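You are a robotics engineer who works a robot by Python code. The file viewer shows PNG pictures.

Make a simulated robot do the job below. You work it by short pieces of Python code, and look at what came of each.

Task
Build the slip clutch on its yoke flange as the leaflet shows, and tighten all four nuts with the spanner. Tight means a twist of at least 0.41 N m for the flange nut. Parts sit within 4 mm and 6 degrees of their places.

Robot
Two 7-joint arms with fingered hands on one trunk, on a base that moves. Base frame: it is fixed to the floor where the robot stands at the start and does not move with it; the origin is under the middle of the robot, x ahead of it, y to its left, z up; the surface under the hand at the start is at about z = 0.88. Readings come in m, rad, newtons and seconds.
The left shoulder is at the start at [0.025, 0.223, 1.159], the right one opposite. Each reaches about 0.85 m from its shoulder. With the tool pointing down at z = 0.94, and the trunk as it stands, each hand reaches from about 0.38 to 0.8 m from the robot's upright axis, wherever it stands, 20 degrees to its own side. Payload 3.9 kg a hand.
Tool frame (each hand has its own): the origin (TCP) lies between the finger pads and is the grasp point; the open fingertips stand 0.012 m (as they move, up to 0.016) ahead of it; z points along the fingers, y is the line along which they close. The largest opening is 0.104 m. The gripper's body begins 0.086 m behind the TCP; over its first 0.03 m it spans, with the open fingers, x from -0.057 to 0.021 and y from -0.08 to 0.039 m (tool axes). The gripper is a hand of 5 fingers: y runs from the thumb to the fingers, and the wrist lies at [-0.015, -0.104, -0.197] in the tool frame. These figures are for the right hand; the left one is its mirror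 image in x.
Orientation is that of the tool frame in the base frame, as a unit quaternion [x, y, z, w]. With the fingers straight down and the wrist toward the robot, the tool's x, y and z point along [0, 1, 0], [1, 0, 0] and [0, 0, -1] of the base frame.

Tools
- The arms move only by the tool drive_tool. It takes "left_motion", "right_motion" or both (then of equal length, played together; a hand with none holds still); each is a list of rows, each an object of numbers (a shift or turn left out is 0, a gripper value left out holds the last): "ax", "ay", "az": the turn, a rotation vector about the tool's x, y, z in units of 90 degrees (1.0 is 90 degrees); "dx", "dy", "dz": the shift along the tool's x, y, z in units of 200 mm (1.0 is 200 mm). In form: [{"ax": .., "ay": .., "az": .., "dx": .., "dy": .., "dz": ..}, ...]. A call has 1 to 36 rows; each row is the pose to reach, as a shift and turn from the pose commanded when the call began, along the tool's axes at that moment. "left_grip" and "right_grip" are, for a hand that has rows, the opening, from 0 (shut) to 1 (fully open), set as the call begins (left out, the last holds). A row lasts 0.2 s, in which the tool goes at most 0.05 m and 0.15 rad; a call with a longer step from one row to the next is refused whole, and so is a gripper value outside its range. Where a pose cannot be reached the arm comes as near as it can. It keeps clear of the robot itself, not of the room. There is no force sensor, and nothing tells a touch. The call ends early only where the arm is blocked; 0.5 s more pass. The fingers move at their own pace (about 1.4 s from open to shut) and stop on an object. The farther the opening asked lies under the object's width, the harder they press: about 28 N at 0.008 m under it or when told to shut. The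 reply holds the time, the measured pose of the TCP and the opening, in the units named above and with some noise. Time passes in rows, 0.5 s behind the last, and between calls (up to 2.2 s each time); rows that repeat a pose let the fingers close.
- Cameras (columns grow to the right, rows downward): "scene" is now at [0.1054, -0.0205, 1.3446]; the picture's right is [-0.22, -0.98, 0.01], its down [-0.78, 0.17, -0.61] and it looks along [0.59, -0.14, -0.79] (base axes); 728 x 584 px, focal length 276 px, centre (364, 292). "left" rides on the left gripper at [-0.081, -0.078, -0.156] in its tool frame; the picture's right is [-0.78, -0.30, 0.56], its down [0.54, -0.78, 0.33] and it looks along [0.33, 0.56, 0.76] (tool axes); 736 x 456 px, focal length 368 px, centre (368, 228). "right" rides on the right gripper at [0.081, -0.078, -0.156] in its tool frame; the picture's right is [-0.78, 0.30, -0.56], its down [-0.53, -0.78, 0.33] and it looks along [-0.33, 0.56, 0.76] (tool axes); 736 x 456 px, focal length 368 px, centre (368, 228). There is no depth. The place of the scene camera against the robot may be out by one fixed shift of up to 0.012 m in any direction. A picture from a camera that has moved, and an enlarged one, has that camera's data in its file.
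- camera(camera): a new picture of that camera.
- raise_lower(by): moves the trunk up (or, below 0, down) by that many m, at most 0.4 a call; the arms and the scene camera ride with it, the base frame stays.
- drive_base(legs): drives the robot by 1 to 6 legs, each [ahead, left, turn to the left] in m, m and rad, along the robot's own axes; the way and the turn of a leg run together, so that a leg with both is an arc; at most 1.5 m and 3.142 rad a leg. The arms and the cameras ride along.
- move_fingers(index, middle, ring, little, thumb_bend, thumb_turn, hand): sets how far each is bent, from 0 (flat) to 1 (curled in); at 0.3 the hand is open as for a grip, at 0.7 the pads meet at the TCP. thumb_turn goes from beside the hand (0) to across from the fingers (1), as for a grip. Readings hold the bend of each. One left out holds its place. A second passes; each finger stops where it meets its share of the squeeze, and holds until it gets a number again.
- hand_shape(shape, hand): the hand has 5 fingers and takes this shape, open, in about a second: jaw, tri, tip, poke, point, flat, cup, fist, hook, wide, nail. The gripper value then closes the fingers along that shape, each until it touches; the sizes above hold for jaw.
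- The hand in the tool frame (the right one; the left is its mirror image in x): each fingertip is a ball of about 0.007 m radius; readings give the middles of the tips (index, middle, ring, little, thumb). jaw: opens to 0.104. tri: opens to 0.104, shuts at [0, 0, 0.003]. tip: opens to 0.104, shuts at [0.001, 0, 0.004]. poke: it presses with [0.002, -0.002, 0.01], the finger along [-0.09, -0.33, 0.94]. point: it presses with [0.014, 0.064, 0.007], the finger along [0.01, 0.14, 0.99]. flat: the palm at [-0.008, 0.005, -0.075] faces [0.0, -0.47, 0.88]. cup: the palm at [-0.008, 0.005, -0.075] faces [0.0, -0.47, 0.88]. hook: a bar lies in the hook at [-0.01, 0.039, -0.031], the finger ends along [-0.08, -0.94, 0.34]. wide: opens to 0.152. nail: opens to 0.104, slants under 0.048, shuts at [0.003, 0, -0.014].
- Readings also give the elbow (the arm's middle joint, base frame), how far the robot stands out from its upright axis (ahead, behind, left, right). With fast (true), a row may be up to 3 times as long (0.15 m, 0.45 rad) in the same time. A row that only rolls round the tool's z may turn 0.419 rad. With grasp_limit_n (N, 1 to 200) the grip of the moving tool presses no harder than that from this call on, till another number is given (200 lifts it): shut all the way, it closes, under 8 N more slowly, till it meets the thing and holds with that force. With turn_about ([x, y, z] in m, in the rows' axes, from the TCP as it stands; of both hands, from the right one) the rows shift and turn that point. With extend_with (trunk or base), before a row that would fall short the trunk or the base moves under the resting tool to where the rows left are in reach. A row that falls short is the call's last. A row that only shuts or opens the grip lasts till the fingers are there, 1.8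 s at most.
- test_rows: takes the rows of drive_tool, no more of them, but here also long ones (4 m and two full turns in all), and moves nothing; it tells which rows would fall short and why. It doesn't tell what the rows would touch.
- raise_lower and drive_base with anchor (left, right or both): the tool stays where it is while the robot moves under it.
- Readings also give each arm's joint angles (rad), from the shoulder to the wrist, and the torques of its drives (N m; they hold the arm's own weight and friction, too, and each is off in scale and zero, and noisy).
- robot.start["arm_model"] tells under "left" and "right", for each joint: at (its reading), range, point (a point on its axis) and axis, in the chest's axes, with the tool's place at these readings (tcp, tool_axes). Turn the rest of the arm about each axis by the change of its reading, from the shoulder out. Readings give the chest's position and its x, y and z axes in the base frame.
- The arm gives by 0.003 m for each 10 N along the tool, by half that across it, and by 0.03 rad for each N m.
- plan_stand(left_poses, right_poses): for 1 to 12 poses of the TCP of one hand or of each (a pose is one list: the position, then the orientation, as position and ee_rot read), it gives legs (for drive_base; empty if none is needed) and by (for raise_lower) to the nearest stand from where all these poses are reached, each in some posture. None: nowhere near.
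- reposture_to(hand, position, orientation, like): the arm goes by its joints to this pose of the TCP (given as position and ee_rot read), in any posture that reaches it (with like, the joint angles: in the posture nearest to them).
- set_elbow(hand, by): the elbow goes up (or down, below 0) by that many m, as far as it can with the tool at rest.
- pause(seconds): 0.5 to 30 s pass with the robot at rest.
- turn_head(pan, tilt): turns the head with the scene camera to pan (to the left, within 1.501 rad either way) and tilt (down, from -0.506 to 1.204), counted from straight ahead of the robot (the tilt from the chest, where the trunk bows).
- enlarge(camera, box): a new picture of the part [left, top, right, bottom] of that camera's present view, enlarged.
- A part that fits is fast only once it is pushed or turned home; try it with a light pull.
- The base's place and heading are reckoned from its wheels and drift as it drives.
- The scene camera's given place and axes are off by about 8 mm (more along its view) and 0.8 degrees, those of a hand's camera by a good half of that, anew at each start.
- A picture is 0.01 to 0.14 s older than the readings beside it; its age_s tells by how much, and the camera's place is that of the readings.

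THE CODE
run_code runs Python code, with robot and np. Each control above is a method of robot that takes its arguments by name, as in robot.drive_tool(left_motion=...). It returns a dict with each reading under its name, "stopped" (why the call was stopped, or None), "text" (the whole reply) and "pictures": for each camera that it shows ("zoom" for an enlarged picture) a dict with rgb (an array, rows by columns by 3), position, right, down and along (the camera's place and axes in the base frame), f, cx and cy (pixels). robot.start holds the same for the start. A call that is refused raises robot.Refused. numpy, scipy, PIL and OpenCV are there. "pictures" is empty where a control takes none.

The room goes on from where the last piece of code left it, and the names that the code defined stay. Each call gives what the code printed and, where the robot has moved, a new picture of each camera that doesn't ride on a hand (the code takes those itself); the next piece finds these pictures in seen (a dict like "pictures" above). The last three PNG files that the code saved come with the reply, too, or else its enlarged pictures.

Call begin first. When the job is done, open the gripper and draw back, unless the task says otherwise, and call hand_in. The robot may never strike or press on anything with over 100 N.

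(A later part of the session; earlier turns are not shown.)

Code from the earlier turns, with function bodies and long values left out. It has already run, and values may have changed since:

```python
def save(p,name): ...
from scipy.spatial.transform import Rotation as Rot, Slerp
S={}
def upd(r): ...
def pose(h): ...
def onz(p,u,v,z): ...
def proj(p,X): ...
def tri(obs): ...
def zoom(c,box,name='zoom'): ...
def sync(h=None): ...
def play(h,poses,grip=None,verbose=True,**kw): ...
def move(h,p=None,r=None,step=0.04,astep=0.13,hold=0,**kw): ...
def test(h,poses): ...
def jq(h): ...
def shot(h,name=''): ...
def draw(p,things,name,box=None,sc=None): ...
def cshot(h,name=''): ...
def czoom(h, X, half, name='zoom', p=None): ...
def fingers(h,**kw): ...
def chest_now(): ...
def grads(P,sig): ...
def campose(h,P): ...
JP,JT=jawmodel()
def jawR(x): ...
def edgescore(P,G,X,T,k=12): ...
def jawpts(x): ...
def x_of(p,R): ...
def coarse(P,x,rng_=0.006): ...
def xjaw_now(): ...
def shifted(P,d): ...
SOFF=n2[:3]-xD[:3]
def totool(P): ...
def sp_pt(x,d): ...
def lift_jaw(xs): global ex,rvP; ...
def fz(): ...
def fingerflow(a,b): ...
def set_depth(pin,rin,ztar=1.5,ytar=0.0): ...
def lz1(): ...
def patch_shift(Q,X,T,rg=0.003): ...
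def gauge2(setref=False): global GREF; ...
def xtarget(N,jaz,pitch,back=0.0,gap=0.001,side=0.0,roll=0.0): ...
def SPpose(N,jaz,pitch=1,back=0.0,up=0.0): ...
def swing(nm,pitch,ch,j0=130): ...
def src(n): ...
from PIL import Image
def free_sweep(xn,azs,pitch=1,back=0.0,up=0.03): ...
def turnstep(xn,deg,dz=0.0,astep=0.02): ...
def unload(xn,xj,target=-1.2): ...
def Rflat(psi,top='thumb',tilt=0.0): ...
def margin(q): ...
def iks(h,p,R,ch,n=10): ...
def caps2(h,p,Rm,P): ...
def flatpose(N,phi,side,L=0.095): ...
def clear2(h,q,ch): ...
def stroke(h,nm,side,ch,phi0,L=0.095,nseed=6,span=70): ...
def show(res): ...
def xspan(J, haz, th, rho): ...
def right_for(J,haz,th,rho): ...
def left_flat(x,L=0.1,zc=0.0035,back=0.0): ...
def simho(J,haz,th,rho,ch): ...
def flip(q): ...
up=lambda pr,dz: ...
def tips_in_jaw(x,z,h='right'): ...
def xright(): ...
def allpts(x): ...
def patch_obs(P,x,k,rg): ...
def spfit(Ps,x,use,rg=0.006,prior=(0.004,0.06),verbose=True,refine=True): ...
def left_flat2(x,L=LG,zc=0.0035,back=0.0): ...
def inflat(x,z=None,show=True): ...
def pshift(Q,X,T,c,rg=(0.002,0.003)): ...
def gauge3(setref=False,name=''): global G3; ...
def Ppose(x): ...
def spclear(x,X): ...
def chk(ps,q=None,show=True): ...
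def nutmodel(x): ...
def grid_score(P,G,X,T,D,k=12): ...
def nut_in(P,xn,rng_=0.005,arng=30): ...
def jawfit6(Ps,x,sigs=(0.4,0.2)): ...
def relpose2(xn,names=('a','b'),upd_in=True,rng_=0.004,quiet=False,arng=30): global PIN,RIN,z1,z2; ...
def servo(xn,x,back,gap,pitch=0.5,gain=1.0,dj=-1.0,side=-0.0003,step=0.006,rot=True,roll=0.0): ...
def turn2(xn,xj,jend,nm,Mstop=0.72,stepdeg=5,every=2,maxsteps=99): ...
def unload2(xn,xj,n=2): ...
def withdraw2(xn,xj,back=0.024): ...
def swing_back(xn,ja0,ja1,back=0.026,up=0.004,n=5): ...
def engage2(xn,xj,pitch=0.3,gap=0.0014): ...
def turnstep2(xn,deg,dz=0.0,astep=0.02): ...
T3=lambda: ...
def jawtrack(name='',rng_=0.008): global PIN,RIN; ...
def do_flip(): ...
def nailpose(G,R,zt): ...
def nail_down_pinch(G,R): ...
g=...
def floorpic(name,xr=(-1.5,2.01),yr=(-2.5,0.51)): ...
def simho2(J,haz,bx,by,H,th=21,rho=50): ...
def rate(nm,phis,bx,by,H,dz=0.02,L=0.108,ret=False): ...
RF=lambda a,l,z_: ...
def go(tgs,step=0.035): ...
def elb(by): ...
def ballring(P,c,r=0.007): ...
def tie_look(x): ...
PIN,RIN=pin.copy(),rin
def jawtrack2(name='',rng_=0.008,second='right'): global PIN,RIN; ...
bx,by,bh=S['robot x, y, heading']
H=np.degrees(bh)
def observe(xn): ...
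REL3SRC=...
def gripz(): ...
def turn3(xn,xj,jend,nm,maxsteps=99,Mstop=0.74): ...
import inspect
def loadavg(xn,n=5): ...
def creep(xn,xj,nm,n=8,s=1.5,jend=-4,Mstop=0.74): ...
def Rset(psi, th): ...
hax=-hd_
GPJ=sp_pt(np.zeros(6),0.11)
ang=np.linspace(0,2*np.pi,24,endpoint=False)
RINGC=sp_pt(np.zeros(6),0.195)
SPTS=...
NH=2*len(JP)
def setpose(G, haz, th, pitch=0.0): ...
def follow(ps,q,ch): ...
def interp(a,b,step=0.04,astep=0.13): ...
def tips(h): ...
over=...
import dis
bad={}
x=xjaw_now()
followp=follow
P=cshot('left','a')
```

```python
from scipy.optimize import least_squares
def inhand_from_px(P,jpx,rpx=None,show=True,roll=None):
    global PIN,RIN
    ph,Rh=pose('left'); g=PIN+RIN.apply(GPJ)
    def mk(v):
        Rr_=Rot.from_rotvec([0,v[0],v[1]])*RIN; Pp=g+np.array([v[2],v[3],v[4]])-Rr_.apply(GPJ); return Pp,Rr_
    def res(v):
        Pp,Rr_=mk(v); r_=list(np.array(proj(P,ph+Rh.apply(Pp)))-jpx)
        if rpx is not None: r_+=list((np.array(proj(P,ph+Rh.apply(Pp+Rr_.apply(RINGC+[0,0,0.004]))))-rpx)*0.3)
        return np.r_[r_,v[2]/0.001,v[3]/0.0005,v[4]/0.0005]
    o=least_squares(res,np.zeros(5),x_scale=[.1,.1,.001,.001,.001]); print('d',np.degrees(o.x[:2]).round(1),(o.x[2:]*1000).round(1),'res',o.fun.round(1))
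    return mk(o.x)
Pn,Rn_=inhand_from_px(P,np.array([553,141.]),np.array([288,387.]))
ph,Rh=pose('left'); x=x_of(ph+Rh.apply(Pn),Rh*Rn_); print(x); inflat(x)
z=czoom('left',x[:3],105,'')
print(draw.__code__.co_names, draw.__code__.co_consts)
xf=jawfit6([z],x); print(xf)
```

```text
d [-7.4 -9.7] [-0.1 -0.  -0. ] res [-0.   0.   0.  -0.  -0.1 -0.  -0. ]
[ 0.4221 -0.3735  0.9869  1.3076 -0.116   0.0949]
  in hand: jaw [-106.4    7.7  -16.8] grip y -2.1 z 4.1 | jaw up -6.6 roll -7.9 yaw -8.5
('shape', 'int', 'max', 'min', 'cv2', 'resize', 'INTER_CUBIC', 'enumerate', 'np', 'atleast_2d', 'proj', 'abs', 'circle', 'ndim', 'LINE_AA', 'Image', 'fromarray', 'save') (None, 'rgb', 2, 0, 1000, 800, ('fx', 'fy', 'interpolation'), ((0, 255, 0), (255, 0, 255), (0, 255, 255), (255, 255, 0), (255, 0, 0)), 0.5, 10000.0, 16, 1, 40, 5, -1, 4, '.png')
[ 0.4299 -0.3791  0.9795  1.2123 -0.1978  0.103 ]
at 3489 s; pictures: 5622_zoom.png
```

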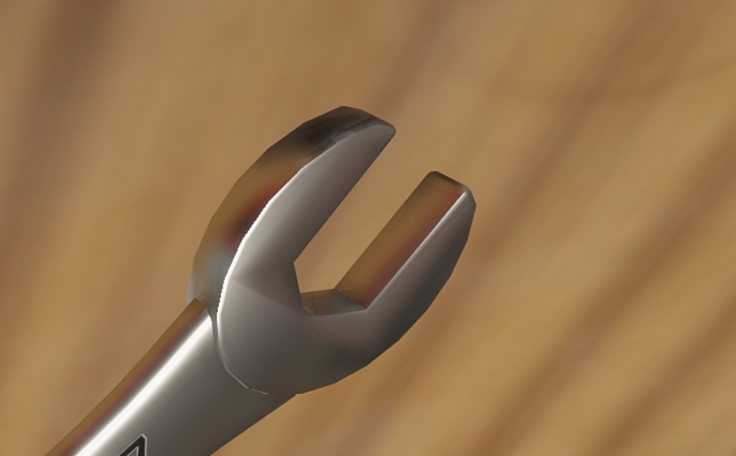

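```python
inflat(xf)
def inhand_fit(z,show='a'):
    # fit pitch,yaw,roll about the grip point plus small slide, edges + fingertip slope prior
    ph,Rh=pose('left'); g=PIN+RIN.apply(GPJ); t=T3(); slope=np.arctan2(t[4]-t[1],t[3]-t[0])
    Gz=grads(z); best=None
    def mk(v):
        Rr_=Rot.from_rotvec([0,0,v[1]])*Rot.from_rotvec([0,v[0],0])*Rot.from_rotvec([v[2],0,0])*RIN; Pp=g+np.array([v[3],0,v[4]])-Rr_.apply(GPJ); return Pp,Rr_
    return mk,g,slope
mk,g,slope=inhand_fit(z); print(np.degrees(slope),g)
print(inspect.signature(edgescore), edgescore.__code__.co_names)
print(jawpts(xf).shape if hasattr(jawpts(xf),'shape') else type(jawpts(xf)))
draw(z,[jawpts(xf)],'a')
```

```text
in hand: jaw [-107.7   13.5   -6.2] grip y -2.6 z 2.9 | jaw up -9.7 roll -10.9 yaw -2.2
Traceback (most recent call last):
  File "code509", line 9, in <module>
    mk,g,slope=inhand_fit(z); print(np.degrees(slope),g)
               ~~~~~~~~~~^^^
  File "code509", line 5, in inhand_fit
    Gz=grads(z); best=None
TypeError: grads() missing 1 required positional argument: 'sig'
at 3489 s; pictures: none, as the robot has not moved
```

```python
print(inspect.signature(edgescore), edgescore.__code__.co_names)
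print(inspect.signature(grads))
jp=jawpts(xf); print(type(jp), np.shape(jp))
draw(z,[jp],'a')
print(REL3SRC)
```

```text
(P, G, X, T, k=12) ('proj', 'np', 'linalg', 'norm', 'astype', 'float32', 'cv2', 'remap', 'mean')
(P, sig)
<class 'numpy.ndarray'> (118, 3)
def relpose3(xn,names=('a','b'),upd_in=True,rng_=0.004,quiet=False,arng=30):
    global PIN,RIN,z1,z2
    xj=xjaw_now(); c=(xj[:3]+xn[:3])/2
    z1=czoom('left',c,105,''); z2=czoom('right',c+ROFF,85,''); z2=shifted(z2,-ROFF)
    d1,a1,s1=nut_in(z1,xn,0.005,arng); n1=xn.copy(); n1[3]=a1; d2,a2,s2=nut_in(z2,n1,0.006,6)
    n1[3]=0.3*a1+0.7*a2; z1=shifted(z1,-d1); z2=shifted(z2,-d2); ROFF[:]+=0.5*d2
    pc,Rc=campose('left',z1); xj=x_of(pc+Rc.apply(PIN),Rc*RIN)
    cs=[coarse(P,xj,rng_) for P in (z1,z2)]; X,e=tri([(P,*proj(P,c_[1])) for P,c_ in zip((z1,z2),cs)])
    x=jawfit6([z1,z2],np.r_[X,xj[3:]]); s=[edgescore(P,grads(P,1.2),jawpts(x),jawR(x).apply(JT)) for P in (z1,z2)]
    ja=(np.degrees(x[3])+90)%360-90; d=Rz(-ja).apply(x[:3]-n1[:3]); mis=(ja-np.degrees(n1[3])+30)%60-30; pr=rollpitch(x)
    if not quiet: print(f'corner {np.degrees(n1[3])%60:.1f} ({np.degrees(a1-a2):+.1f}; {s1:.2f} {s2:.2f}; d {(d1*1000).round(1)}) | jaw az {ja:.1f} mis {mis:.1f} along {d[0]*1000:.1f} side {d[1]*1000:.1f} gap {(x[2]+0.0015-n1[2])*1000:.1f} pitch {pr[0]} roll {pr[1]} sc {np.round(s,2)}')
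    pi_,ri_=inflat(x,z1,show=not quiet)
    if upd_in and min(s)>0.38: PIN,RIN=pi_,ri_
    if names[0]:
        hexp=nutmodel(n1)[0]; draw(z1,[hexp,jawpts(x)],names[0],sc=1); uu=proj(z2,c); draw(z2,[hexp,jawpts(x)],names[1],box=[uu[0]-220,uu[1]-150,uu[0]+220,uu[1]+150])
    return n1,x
at 3489 s; pictures: a.png
```

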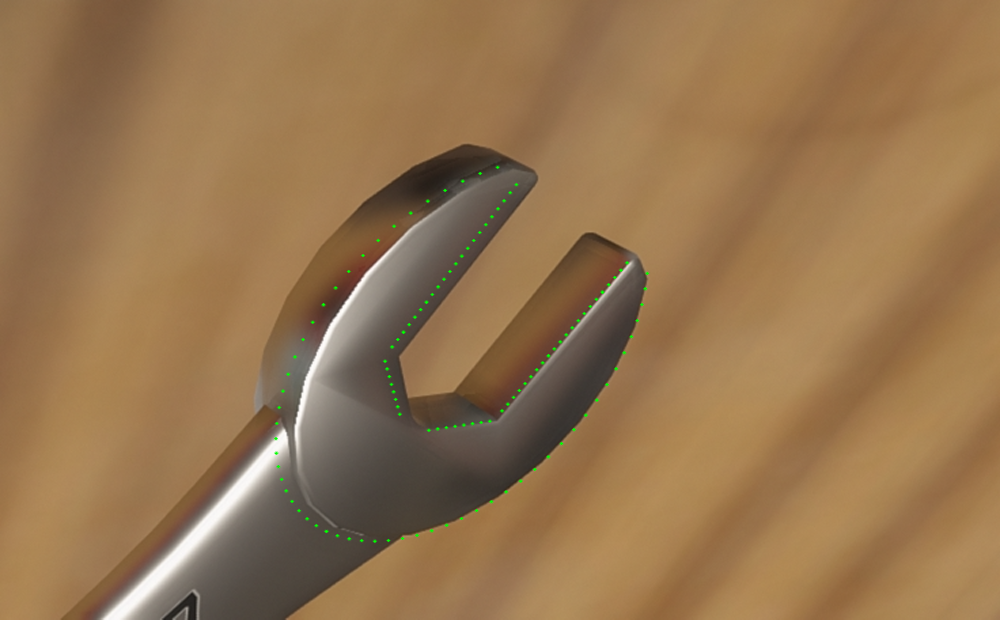

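```python
from scipy.optimize import minimize
def inhand_fit(z,starts=None,name='a',upd_in=True):
    global PIN,RIN
    pc,Rc=campose('left',z); g=PIN+RIN.apply(GPJ)
    def mk(v):
        v=np.asarray(v); Rr_=Rot.from_rotvec([0,0,np.radians(v[1])])*Rot.from_rotvec([0,np.radians(v[0]),0])*Rot.from_rotvec([np.radians(v[2]),0,0])*RIN
        Pp=g+np.array([v[3],v[5],v[4]])*0.001-Rr_.apply(GPJ); return Pp,Rr_
    def xx(v):
        Pp,Rr_=mk(v); return x_of(pc+Rc.apply(Pp),Rc*Rr_)
    def cost(v,Gz):
        x=xx(v); return -edgescore(z,Gz,jawpts(x),jawR(x).apply(JT))+0.004*((v[3]/2)**2+(v[4]/1.0)**2+(v[5]/0.7)**2+(v[2]/6)**2)
    G4,G1_=grads(z,4.0),grads(z,1.4); res=[]
    for v0 in starts:
        o=minimize(cost,np.array(v0,float),args=(G4,),method='Nelder-Mead',options=dict(initial_simplex=np.array(v0,float)+np.r_[np.zeros((1,6)),np.diag([1,1,2,0.7,0.5,0.4])],maxfev=500,xatol=0.02,fatol=1e-4))
        o=minimize(cost,o.x,args=(G1_,),method='Nelder-Mead',options=dict(initial_simplex=o.x+np.r_[np.zeros((1,6)),np.diag([.4,.4,1,0.3,0.3,0.2])],maxfev=500,xatol=0.02,fatol=1e-4))
        res.append((o.fun,o.x))
    res.sort(key=lambda a:a[0])
    for f_,v in res[:3]: print('  score %.3f'%-f_,v.round(1))
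    x=xx(res[0][1]); inflat(x,z)
    if name: draw(z,[jawpts(x)],name,sc=1)
    if upd_in and -res[0][0]>0.35: PIN,RIN=mk(res[0][1])
    return x
PIN0,RIN0=PIN.copy(),RIN
# starts along the viewing ray
st=[]
for pit in [-10,-12,-14,-16,-18,-20]:
    best=None
    for yw in np.arange(-10,14,1.0):
        Rr_=Rot.from_rotvec([0,0,np.radians(pit)])*Rot.from_rotvec([0,np.radians(yw),0])*RIN; Pp=g0=PIN+RIN.apply(GPJ)-Rr_.apply(GPJ)
        e=np.linalg.norm(np.array(proj(z,ph+Rh.apply(Pp)))-np.array(proj(z,xf[:3])))
        if best is None or e<best[0]: best=(e,yw)
    print(pit,best); st.append([best[1],pit,0,0,0,0])
x=inhand_fit(z,st)
```

```text
-10 (np.float64(5.9282795579562535), np.float64(-6.0))
-12 (np.float64(2.154999986875813), np.float64(-3.0))
-14 (np.float64(12.944904001040028), np.float64(0.0))
-16 (np.float64(26.340949868071984), np.float64(3.0))
-18 (np.float64(41.74457589980738), np.float64(5.0))
-20 (np.float64(58.214148719022994), np.float64(8.0))
  score 0.640 [  1.3 -14.1   1.4  -3.6   0.2   0.4]
  score 0.635 [  0.5 -13.7   0.5  -3.1  -0.6  -0.1]
  score 0.615 [  1.9 -13.9   1.7  -3.7   0.3   1.4]
  in hand: jaw [-110.7   16.9   -0.1] grip y -2.3 z 4.5 | jaw up -11.0 roll -10.0 yaw 0.2
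at 3489 s; pictures: a.png
```

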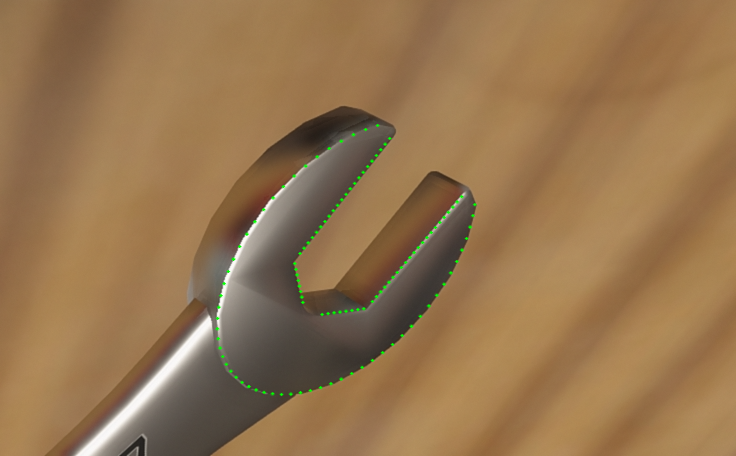

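```python
def upd_base():
    global bx,by,H
    b=S['robot x, y, heading']; bx,by,H=b[0],b[1],np.degrees(b[2])
def drive_w(dx,dy,turn=0,anchor=None):
    upd_base(); c,s_=np.cos(np.radians(H)),np.sin(np.radians(H))
    kw=dict(anchor=anchor) if anchor else {}
    r_=robot.drive_base(legs=[[c*dx+s_*dy,-s_*dx+c*dy,np.radians(turn)]],**kw); upd(r_); upd_base(); sync()
    print('stopped',r_['stopped'],S['robot x, y, heading'],'t',S['t'],'left',S['left_position'])
def refit(name='a'):
    x=xjaw_now(); z=czoom('left',x[:3],105,'')
    return inhand_fit(z,[[0,p_,0,0,0,0] for p_ in (0,-1.5,1.5,-3,3)],name)
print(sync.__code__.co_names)
drive_w(0.04,-0.2,anchor='left')
print(T3()); x=refit()
```

```text
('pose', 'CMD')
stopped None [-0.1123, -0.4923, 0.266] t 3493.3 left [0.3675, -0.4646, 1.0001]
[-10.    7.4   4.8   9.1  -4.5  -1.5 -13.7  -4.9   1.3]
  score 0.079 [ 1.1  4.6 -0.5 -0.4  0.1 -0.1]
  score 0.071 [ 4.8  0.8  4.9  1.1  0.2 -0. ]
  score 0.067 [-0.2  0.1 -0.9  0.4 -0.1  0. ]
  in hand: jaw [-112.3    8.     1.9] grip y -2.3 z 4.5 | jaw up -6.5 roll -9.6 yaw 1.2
at 3493 s; pictures: scene, a.png
```

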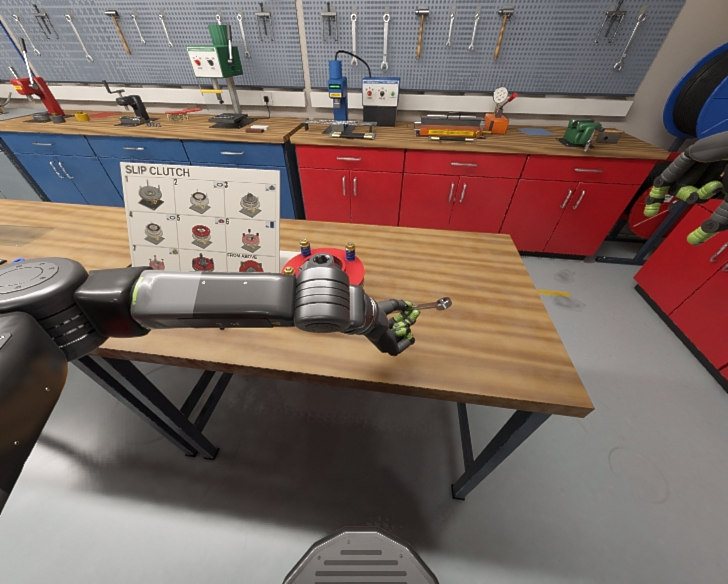

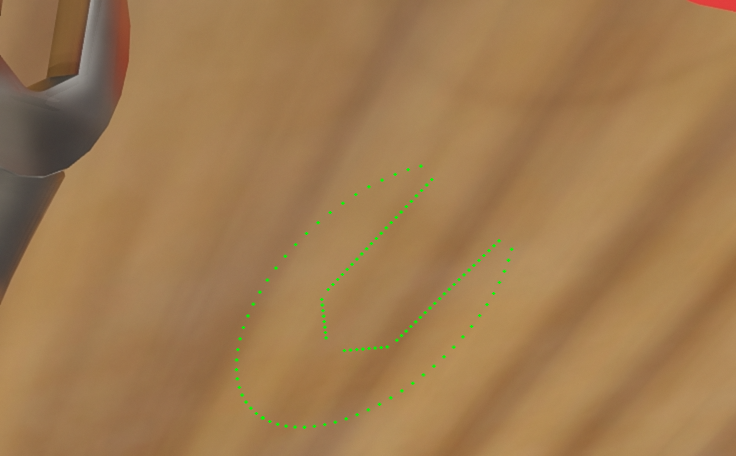

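```python
print(S['left_bend'], S['left_position'], S['left_ee_rot'], S['left_joint angles'])
P=cshot('left','a')
z=czoom('left',np.array(S['left_position']),70,'b')
zs=robot.enlarge(camera='scene',box=[340,260,490,380])['pictures']['zoom']; Image.fromarray(zs['rgb']).save('c.png')
```

```text
[0.66, 0.74, 0.99, 1.0, 0.7, 0.95] [0.3675, -0.4646, 1.0001] [-0.336, 0.68, -0.601, 0.253] [1.534, 0.454, -1.63, 1.957, -2.115, 0.841, 0.745]
at 3493 s; pictures: a.png, b.png, c.png
```

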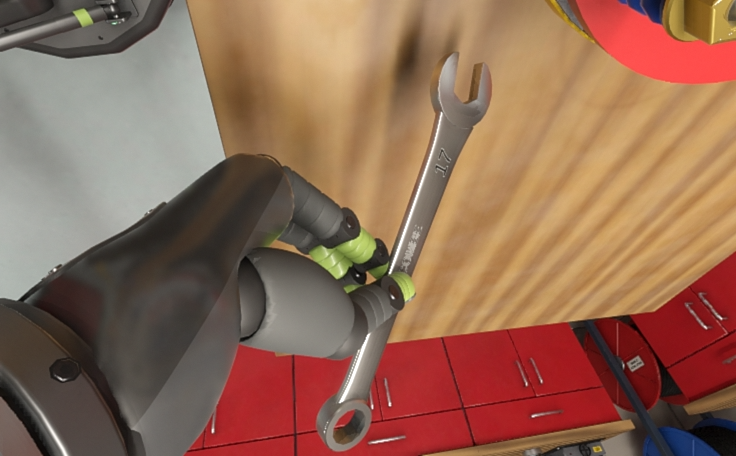

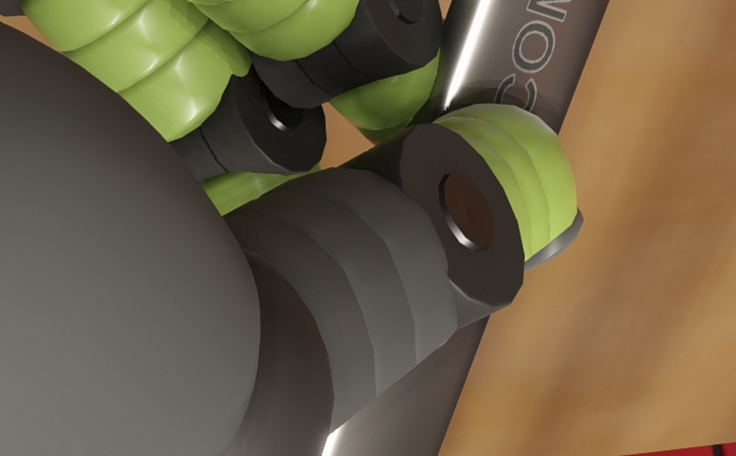

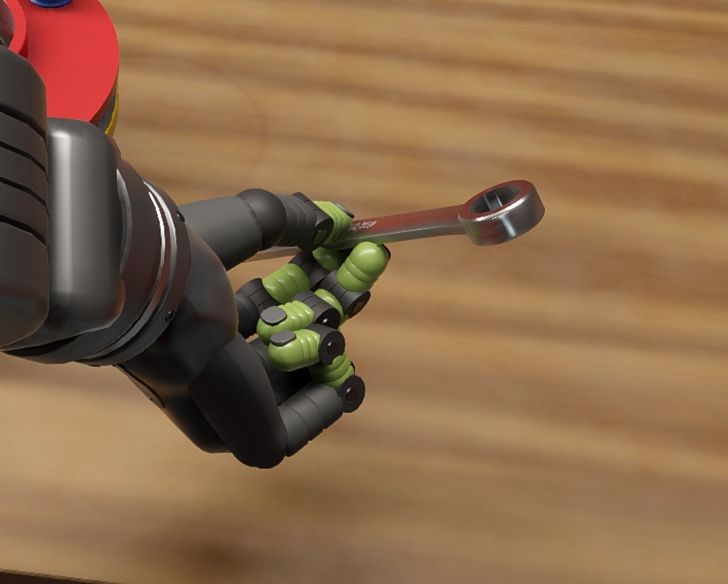

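```python
ph,Rh=pose('left'); PIN1,RIN1=PIN.copy(),RIN
tgt=np.array([466,93.]); st=[]
for pit in [-18,-22,-26,-30]:
    best=None
    for yw in np.arange(-25,20,1.0):
        Rr_=Rot.from_rotvec([0,0,np.radians(pit)])*Rot.from_rotvec([0,np.radians(yw),0])*RIN; Pp=PIN+RIN.apply(GPJ)-Rr_.apply(GPJ)
        e=np.linalg.norm(np.array(proj(P,ph+Rh.apply(Pp)))-tgt); rp=np.array(proj(P,ph+Rh.apply(Pp+Rr_.apply(RINGC+[0,0,0.004]))))
        if best is None or e<best[0]: best=(e,yw,rp,ph+Rh.apply(Pp))
    print(pit,best); st.append([best[1],pit,0,0,0,0])
z=czoom('left',best[3],105,'')
x=inhand_fit(z,st+[[a+b for a,b in zip(s_,[0,0,0,-3,0,0])] for s_ in st],upd_in=True)
Wp=ph+Rh.apply(PIN+RIN.apply(SPTS)); draw(P,[Wp[:118],Wp[NH:NH+24]],'b',sc=1.3); print('lowest',Wp[:,2].min())
```

```text
-18 (np.float64(9.494762405283556), np.float64(-17.0), array([333.1079, 431.8213]), array([ 0.3972, -0.3703,  0.9523]))
-22 (np.float64(3.9176886062188006), np.float64(-12.0), array([329.5515, 442.6518]), array([ 0.4022, -0.3766,  0.9438]))
-26 (np.float64(3.8589621336196296), np.float64(-7.0), array([326.7738, 453.2829]), array([ 0.4065, -0.3841,  0.9356]))
-30 (np.float64(12.671569084413676), np.float64(-4.0), array([328.6882, 462.3278]), array([ 0.4071, -0.3904,  0.9287]))
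  score 0.401 [-11.6 -23.   -3.8  -3.9  -0.1  -0.1]
  score 0.374 [-13.  -21.2  -3.4  -1.7  -0.3   0.3]
  score 0.373 [-13.2 -21.2  -3.5  -2.    0.3   0.5]
  in hand: jaw [-95.7  56.  -23.1] grip y -6.1 z 5.9 | jaw up -33.4 roll -0.6 yaw -14.3
lowest 0.9284112052399123
at 3493 s; pictures: a.png, b.png
```

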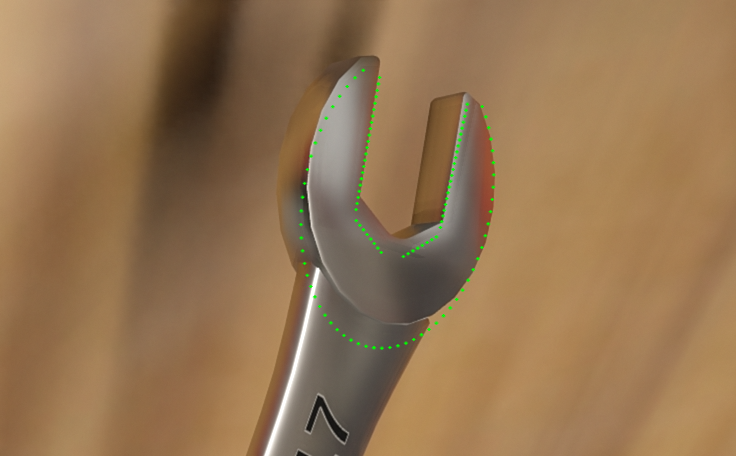

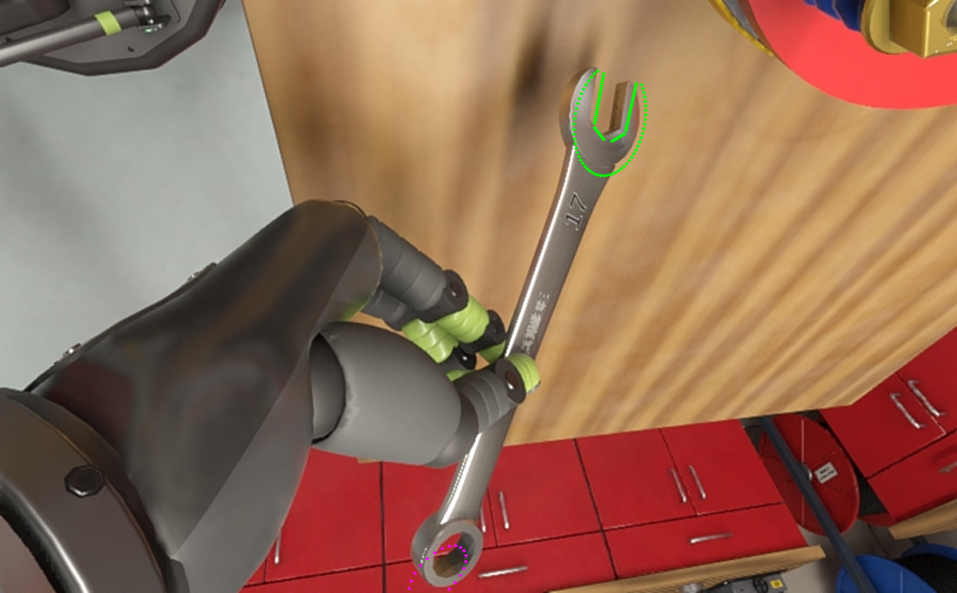

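```python
zs_=shifted(zs,SOFF) if False else zs
Xr,e=tri([(P,347,431),(zs,497,197)]); print('ring by two cams',Xr,e, Rh.inv().apply(Xr-ph))
Xr2,e=tri([(P,347,431),(shifted(zs,SOFF),497,197)]); print('with SOFF',Xr2,e, Rh.inv().apply(Xr2-ph),SOFF)
t3=T3().reshape(3,3)*0.001
def free_fit(z,P,ringpx,starts):
    pc,Rc=campose('left',z); G4,G1_=grads(z,4.0),grads(z,1.4); out=[]
    for (P0_,R0__) in starts:
        def mk(v): return P0_+np.array(v[3:6])*0.001, Rot.from_rotvec(np.radians(v[:3]))*R0__
        def cost(v,Gz):
            Pp,Rr_=mk(v); x=x_of(pc+Rc.apply(Pp),Rc*Rr_); tl=Rr_.inv().apply(t3-Pp)
            pen=((tl[0,2]+0.0032+0.0066)/0.001)**2+((tl[2,2]+0.0032-0.0066)/0.001)**2+((tl[1,2]+0.0032+0.0066)/0.003)**2
            a_=np.array(proj(P,pc+Rc.apply(Pp+Rr_.apply(sp_pt(np.zeros(6),0.17)+[0,0,0.004])))); b_=np.array(proj(P,pc+Rc.apply(Pp+Rr_.apply(sp_pt(np.zeros(6),0.2)+[0,0,0.004]))))
            dd=(b_-a_)/np.linalg.norm(b_-a_); pen+=(np.cross(dd,ringpx-a_)/3)**2
            return -edgescore(z,Gz,jawpts(x),jawR(x).apply(JT))+0.01*pen
        v=np.zeros(6)
        for Gz,sc_ in ((G4,1),(G4,0.6),(G1_,0.4)):
            o=minimize(cost,v,args=(Gz,),method='Nelder-Mead',options=dict(initial_simplex=v+sc_*np.r_[np.zeros((1,6)),np.diag([3,2,2,1.5,1.5,1.5])],maxfev=700,xatol=0.02,fatol=1e-4)); v=o.x
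        out.append((o.fun,*mk(v)))
    out.sort(key=lambda a:a[0]); return out
pc,Rc=campose('left',z); cam=Rc.inv().apply(np.array(z['position'])-pc)
jin=Rc.inv().apply(onz(z,405,195,0.93)-pc); ray=(jin-cam)/np.linalg.norm(jin-cam); piv=(t3[0]+t3[2])/2+[0,0,0.001]
starts=[]
for dist in np.linalg.norm(PIN-cam)+np.array([0,0.006,0.012,0.018,0.024]):
    Pj=cam+ray*dist; a=Pj+RIN.apply([0,0,-0.0032])-piv; a/=np.linalg.norm(a); h0=RIN.apply(hax); ax=np.cross(h0,a)
    starts.append((Pj,Rot.from_rotvec(ax/np.linalg.norm(ax)*np.arcsin(np.linalg.norm(ax)))*RIN))
out=free_fit(z,P,np.array([347,431.]),starts)
for f_,Pp,Rr_ in out:
    print(round(-f_,3),end=''); inflat(x_of(pc+Rc.apply(Pp),Rc*Rr_),z)
_,Pp,Rr_=out[0]; x=x_of(pc+Rc.apply(Pp),Rc*Rr_); draw(z,[jawpts(x)],'a',sc=1)
Wp=ph+Rh.apply(Pp+Rr_.apply(SPTS)); draw(P,[Wp[:118],Wp[NH:NH+24]],'b',sc=1.3); print('lowest',Wp[:,2].min(), 'ring model',Wp[NH:NH+24].mean(0))
```

```text
ring by two cams [ 0.3552 -0.5066  1.0534] [array([3.1, 3.1]), array([-1.2,  5.8])] [ 0.0431 -0.0529  0.01  ]
with SOFF [ 0.3513 -0.496   1.0537] [array([-0.9, -0.9]), array([ 0.4, -1.6])] [ 0.0376 -0.0521  0.0002] [-0.0078  0.0109  0.0002]
0.652  in hand: jaw [-97.9  66.7 -14.6] grip y -9.0 z 7.4 | jaw up -38.2 roll -6.4 yaw -9.9
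0.651  in hand: jaw [-97.9  66.8 -14.5] grip y -9.0 z 7.4 | jaw up -38.3 roll -6.5 yaw -9.8
0.651  in hand: jaw [-97.9  66.7 -14.6] grip y -9.0 z 7.5 | jaw up -38.2 roll -6.4 yaw -9.9
0.651  in hand: jaw [-97.9  66.7 -14.6] grip y -9.0 z 7.5 | jaw up -38.2 roll -6.4 yaw -9.9
0.534  in hand: jaw [-98.3  74.3  -6.5] grip y -9.6 z 6.5 | jaw up -41.1 roll -11.5 yaw -4.5
lowest 0.9166701629028426 ring model [ 0.3545 -0.5168  1.0552]
at 3493 s; pictures: a.png, b.png
```

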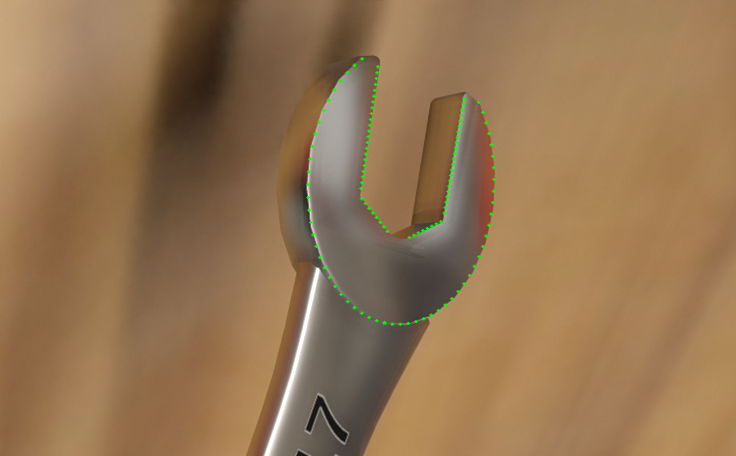

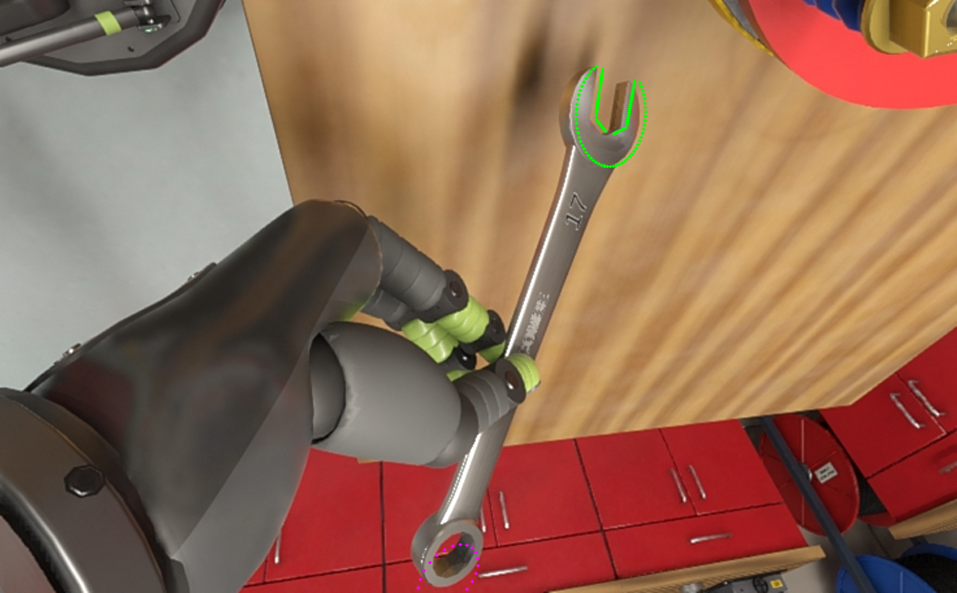

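```python
PIN,RIN=Pp,Rr_
RINGC=sp_pt(np.zeros(6),0.18)
SPTS=np.r_[JP+[0,0,0.0005],JP+[0,0,-0.0068],RINGC+np.c_[0.0135*np.cos(ang),0.0135*np.sin(ang),0*ang+0.005],RINGC+np.c_[0.0135*np.cos(ang),0.0135*np.sin(ang),0*ang-0.005]]
HB=np.array([[x_,0.043,z_] for x_ in (-0.028,0.058) for z_ in (-0.129,-0.04)]+[[x_,0.035,-0.018] for x_ in (-0.022,0.02)])
def sp_state(p,R):
    Rs_=R*RIN; G_=p+R.apply(PIN+RIN.apply(GPJ)); a=Rs_.apply(hax); haz_=np.degrees(np.arctan2(a[1],a[0])); pit=np.degrees(np.arcsin(a[2]))
    n=Rs_.apply([0,0,1.]); side=np.cross(a,[0,0,1.]); side/=np.linalg.norm(side); upv=np.cross(side,a); th_=np.degrees(np.arctan2(n@side,n@upv))
    return G_,haz_,th_,pit
st0=sp_state(ph,Rh); print(st0); p_,R_,W_=setpose(*st0); print('check',(p_-ph).round(4),np.degrees((R_.inv()*Rh).magnitude()))
def lows(p,R):
    W=p+R.apply(PIN+RIN.apply(SPTS)); return W[:NH,2].min()-0.88,W[NH:,2].min()-0.88,(p+R.apply(HB))[:,2].min()-0.88,(p+R.apply(t3))[:,2].min()-0.887
def plan_down(Gxy,haz1,th1,pit1=-3,n=12,gap=0.008):
    ps=[]
    for t in np.linspace(0,1,n+1)[1:]:
        G_=np.r_[st0[0][:2]+(np.array(Gxy)-st0[0][:2])*t,0.9]; p,R,W=setpose(G_,st0[1]+(haz1-st0[1])*t,st0[2]+(th1-st0[2])*t,st0[3]+(pit1-st0[3])*t)
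        l=lows(p,R); want=gap+(0.036-gap)*max(0,1-t*2.5)+0.006*np.sin(np.pi*t); p=p+[0,0,want-min(l)]; ps.append((p,R))
    return ps
ch=chest_now(); q0=jq('left')
for Gxy in [(0.39,-0.52),(0.37,-0.50)]:
  for haz1 in [65,80,95]:
    for th1 in [50,60]:
        ps=plan_down(Gxy,haz1,th1); q,o=followp(ps,q0,ch)
        print(Gxy,haz1,th1,'err %.3f margin %.2f clutch %.3f table %.3f'%(o[:,0].max(),o[:,1].min(),o[:,2].min(),o[:,4].min()),q.round(2),(np.array(lows(*ps[-1]))*1000).round(0),'step',max(np.degrees((a[1].inv()*b[1]).magnitude()) for a,b in zip(ps,ps[1:])).round(1))
```

```text
(array([ 0.3792, -0.4588,  0.9979]), np.float64(66.68411457917433), np.float64(3.609943675772484), np.float64(-39.56194099956407))
check [0. 0. 0.] 2.58389483802543e-14
(0.39, -0.52) 65 50 err 0.000 margin 0.12 clutch 0.066 table 0.009 [ 1.64 -0.28 -1.79  1.06 -1.57  1.56 -0.01] [ 8. 18. 29. 18.] step 5.0
(0.39, -0.52) 65 60 err 0.014 margin 0.00 clutch 0.066 table 0.017 [ 1.61 -0.4  -1.79  0.74 -1.5   1.73 -0.23] [ 8. 18. 39. 20.] step 5.7
(0.39, -0.52) 80 50 err 0.000 margin 0.06 clutch 0.072 table 0.009 [ 1.62 -0.34 -1.78  0.96 -1.53  1.6   0.2 ] [ 8. 18. 29. 18.] step 5.0
(0.39, -0.52) 80 60 err 0.045 margin 0.00 clutch 0.071 table 0.017 [ 1.58 -0.4  -1.76  0.62 -1.48  1.77 -0.03] [ 8. 18. 39. 20.] step 5.6
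(0.39, -0.52) 95 50 err 0.000 margin 0.00 clutch 0.077 table 0.009 [ 1.6  -0.4  -1.77  0.83 -1.5   1.64  0.39] [ 8. 18. 29. 18.] step 5.3
(0.39, -0.52) 95 60 err 0.073 margin 0.00 clutch 0.076 table 0.015 [ 1.56 -0.4  -1.72  0.5  -1.45  1.79  0.16] [ 8. 18. 39. 20.] step 5.9
(0.37, -0.5) 65 50 err 0.000 margin 0.21 clutch 0.067 table 0.009 [ 1.67 -0.19 -1.81  1.24 -1.55  1.54  0.07] [ 8. 18. 29. 18.] step 5.0
(0.37, -0.5) 65 60 err 0.000 margin 0.10 clutch 0.066 table 0.017 [ 1.67 -0.31 -1.83  0.98 -1.43  1.68 -0.12] [ 8. 18. 39. 20.] step 5.7
(0.37, -0.5) 80 50 err 0.000 margin 0.16 clutch 0.074 table 0.009 [ 1.66 -0.24 -1.81  1.15 -1.5   1.57  0.29] [ 8. 18. 29. 18.] step 5.0
(0.37, -0.5) 80 60 err 0.000 margin 0.06 clutch 0.072 table 0.017 [ 1.64 -0.34 -1.82  0.88 -1.38  1.71  0.09] [ 8. 18. 39. 20.] step 5.6
(0.37, -0.5) 95 50 err 0.000 margin 0.11 clutch 0.078 table 0.009 [ 1.64 -0.29 -1.8   1.05 -1.46  1.6   0.49] [ 8. 18. 29. 18.] step 5.3
(0.37, -0.5) 95 60 err 0.000 margin 0.03 clutch 0.077 table 0.017 [ 1.62 -0.37 -1.79  0.79 -1.34  1.73  0.29] [ 8. 18. 39. 20.] step 5.9
at 3493 s; pictures: none, as the robot has not moved
```

```python
ps=plan_down((0.385,-0.505),72,48,pit1=-3,n=11,gap=0.008); q,o=followp(ps,q0,ch); print(o.min(0),o[:,0].max())
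tt=test('left',ps); print(tt)
if tt.startswith('every'):
    play('left',ps); print(T3(),S['left_bend'])
    P=cshot('left','a')
    zs=robot.enlarge(camera='scene',box=[330,270,500,406])['pictures']['zoom']; Image.fromarray(zs['rgb']).save('c.png')
```

```text
[0.     0.1699 0.0686 0.2813 0.007 ] 6.661338147750939e-16
every row is in reach
left fingertips at the last pose, as now bent (base frame): [[0.381, -0.501, 0.904], [0.368, -0.519, 0.912], [0.333, -0.511, 0.963], [0.323, -0.516, 0.966], [0.388, -0.506, 0.914]]
left at [ 0.3739 -0.511   0.9105] err mm [ 0.5 -0.4 -0.2] deg [ 0.1 -0.3 -0.3] w 0.0 t 3496.0
[-10.    7.4   4.8   9.1  -4.5  -1.5 -14.1  -4.9   0.7] [0.66, 0.74, 0.99, 1.0, 0.7, 0.95]
Traceback (most recent call last):
  File "code517", line 5, in <module>
    P=cshot('left','a')
  File "code24", line 8, in cshot
    p=shot(h,name); PICS.pop(); q=corr(p,CAL[h]); return q
  File "code13", line 15, in shot
    p=cam(h,name); p=dict(p); p['h']=h; p['cmd']=CMD[h] if h in CMD else None; p['meas']=pose(h) if h in CMD else None; p['S']=dict(S); PICS.append(p); return p
TypeError: 'numpy.ndarray' object is not callable
at 3496 s; pictures: scene
```

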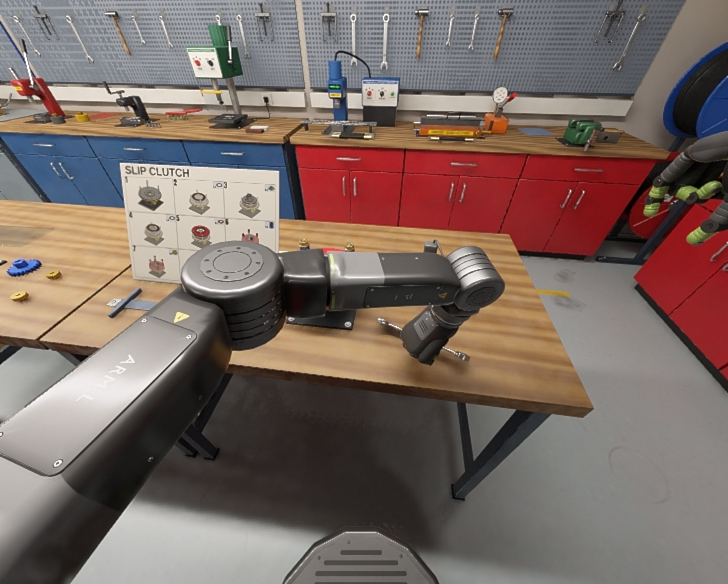

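```python
import types
def check_names():
    bad={}
    def walk(co):
        for i in dis.get_instructions(co):
            if i.opname=='LOAD_GLOBAL' and (i.arg&1) and i.argval in globals():
                vv=globals()[i.argval]
                if not callable(vv) and not isinstance(vv,types.ModuleType): yield i.argval
        for c_ in co.co_consts:
            if isinstance(c_,types.CodeType): yield from walk(c_)
    for kk,vv in list(globals().items()):
        if inspect.isfunction(vv) and vv.__code__.co_filename.startswith('code'):
            for n_ in set(walk(vv.__code__)): bad.setdefault(n_,[]).append(kk)
    return bad
print(check_names())
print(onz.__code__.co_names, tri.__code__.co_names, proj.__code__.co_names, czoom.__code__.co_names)
```

```text
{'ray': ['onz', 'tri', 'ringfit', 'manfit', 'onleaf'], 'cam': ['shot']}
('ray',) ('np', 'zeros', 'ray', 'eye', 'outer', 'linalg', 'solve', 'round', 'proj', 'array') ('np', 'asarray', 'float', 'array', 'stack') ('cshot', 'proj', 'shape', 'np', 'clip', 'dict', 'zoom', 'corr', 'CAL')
at 3496 s; pictures: none, as the robot has not moved
```

```python
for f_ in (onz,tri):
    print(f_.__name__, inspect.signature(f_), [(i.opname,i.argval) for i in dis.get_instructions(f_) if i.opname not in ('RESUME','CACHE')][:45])
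print([(i.opname,i.argval) for i in dis.get_instructions(zoom)][:60])
print([(i.opname,i.argval) for i in dis.get_instructions(shot)][:16])
```

```text
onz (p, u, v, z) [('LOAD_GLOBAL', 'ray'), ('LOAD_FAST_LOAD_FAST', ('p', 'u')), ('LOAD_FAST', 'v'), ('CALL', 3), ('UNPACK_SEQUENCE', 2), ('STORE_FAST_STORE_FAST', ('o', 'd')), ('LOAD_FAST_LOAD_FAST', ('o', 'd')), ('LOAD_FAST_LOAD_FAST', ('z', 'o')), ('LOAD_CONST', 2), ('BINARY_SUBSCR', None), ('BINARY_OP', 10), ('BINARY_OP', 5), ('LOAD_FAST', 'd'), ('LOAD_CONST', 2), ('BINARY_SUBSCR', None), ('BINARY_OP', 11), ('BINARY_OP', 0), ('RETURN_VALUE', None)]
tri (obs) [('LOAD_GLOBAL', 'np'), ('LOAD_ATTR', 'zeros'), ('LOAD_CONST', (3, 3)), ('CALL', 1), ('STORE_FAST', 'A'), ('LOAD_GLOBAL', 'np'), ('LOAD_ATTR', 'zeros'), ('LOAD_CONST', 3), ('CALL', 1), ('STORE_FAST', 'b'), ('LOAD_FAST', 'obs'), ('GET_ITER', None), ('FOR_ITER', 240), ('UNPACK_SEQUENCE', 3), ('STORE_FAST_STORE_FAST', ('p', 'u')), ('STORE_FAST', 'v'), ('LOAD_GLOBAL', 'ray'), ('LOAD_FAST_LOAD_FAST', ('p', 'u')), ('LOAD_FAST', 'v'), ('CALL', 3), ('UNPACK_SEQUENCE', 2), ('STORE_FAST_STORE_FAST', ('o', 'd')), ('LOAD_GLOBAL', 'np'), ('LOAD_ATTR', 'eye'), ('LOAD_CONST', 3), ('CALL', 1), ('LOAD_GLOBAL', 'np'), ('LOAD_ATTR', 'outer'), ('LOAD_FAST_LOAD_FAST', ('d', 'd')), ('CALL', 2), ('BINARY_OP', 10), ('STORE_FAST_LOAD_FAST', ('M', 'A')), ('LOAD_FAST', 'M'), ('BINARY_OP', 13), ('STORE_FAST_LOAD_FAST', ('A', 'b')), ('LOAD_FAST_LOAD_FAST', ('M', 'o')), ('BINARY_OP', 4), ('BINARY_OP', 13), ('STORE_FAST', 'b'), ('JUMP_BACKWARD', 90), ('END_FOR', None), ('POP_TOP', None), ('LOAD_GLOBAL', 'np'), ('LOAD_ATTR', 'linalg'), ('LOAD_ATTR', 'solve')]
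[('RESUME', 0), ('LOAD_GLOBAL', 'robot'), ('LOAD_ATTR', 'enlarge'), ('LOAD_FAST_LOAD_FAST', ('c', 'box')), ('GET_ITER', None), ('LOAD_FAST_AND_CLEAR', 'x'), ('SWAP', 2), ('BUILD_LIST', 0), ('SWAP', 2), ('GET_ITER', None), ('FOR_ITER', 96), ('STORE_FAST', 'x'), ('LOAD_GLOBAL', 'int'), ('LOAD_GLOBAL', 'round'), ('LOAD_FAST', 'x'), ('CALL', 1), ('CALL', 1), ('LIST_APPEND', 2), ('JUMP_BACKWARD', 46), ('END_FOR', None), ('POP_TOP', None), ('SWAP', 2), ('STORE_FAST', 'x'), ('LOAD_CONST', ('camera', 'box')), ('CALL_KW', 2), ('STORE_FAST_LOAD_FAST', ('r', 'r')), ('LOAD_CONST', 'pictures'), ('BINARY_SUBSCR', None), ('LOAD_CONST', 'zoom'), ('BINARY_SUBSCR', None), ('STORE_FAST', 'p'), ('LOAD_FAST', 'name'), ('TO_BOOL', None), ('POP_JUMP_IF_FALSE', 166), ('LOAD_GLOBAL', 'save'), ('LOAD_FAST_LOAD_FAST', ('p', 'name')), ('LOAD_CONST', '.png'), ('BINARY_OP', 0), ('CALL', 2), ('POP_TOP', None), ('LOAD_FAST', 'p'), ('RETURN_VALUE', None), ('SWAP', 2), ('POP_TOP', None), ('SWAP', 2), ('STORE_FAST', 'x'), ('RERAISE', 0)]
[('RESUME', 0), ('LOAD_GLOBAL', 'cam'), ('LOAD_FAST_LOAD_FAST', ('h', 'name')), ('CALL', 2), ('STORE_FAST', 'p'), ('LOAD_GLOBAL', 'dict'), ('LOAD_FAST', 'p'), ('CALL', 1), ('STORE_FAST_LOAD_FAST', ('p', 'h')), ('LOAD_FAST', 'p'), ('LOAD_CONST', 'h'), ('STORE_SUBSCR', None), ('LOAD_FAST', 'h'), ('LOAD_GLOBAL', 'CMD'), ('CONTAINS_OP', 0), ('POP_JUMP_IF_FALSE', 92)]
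at 3496 s; pictures: none, as the robot has not moved
```

```python
def ray(p,u,v):
    d=np.array(p['along'],float)+np.array(p['right'])*(u-p['cx'])/p['f']+np.array(p['down'])*(v-p['cy'])/p['f']
    return np.array(p['position'],float), d/np.linalg.norm(d)
def cam(c,name=None):
    r_=robot.camera(camera=c); p=r_['pictures'][c]
    if name: save(p,name+'.png')
    return p
print(check_names())
P=cshot('left','')
X=onz(P,300,200,0.88); print(X,proj(P,X))
pc,Rc=campose('left',P); Wp=pc+Rc.apply(PIN+RIN.apply(SPTS)); draw(P,[Wp[:118],Wp[NH:NH+24]],'a',sc=1.3)
zs=zoom('scene',[350,280,490,392],'c')
print(np.array(lows(*pose('left')))*1000)
```

```text
{}
[ 0.3174 -0.4612  0.88  ] [300. 200.]
[ 8.2245 17.6408 26.4319 17.4694]
at 3496 s; pictures: a.png, c.png
```

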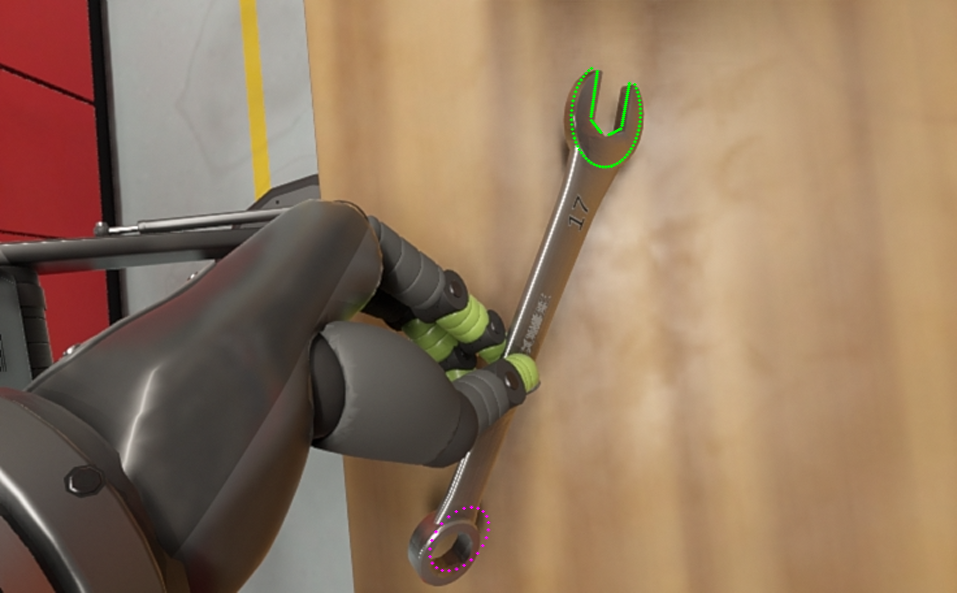

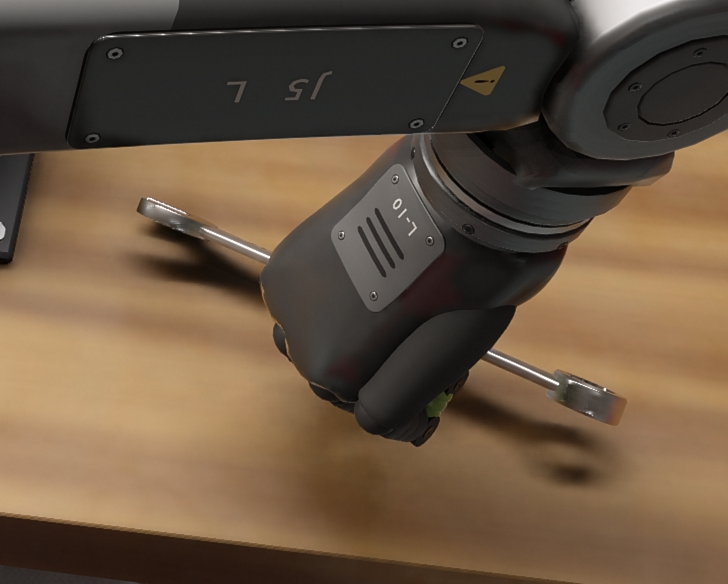

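```python
G_,haz_,th_,pit_=sp_state(*pose('left')); print(G_,haz_,th_,pit_)
p_,R_,_=setpose(G_,haz_,th_,-0.7); l=lows(p_,R_); p_=p_+[0,0,0.0005-l[0]]; print((np.array(lows(p_,R_))*1000).round(1))
move('left',p_,R_,step=0.004)
zs=zoom('scene',[350,280,490,392],'a')
fingers('left',thumb_bend=0.55)
print(T3(),S['left_bend'])
zs=zoom('scene',[350,280,490,392],'b'); P=cshot('left','c')
```

```text
[ 0.3855 -0.5055  0.9075] 71.7167768960815 47.701621106907965 -2.838952463958385
[ 0.5  3.4 14.7  5.9]
left at [ 0.3746 -0.5104  0.8974] err mm [ 0.7  0.7 -1.1] deg [ 0.  0. -0.] w 0.0 t 3497.1
[-10.5   8.3   4.8   9.3  -3.1   0.5  -9.9 -27.8   3. ] [0.65, 0.73, 0.99, 1.0, 0.55, 0.96]
at 3498 s; pictures: scene, a.png, b.png, c.png
```

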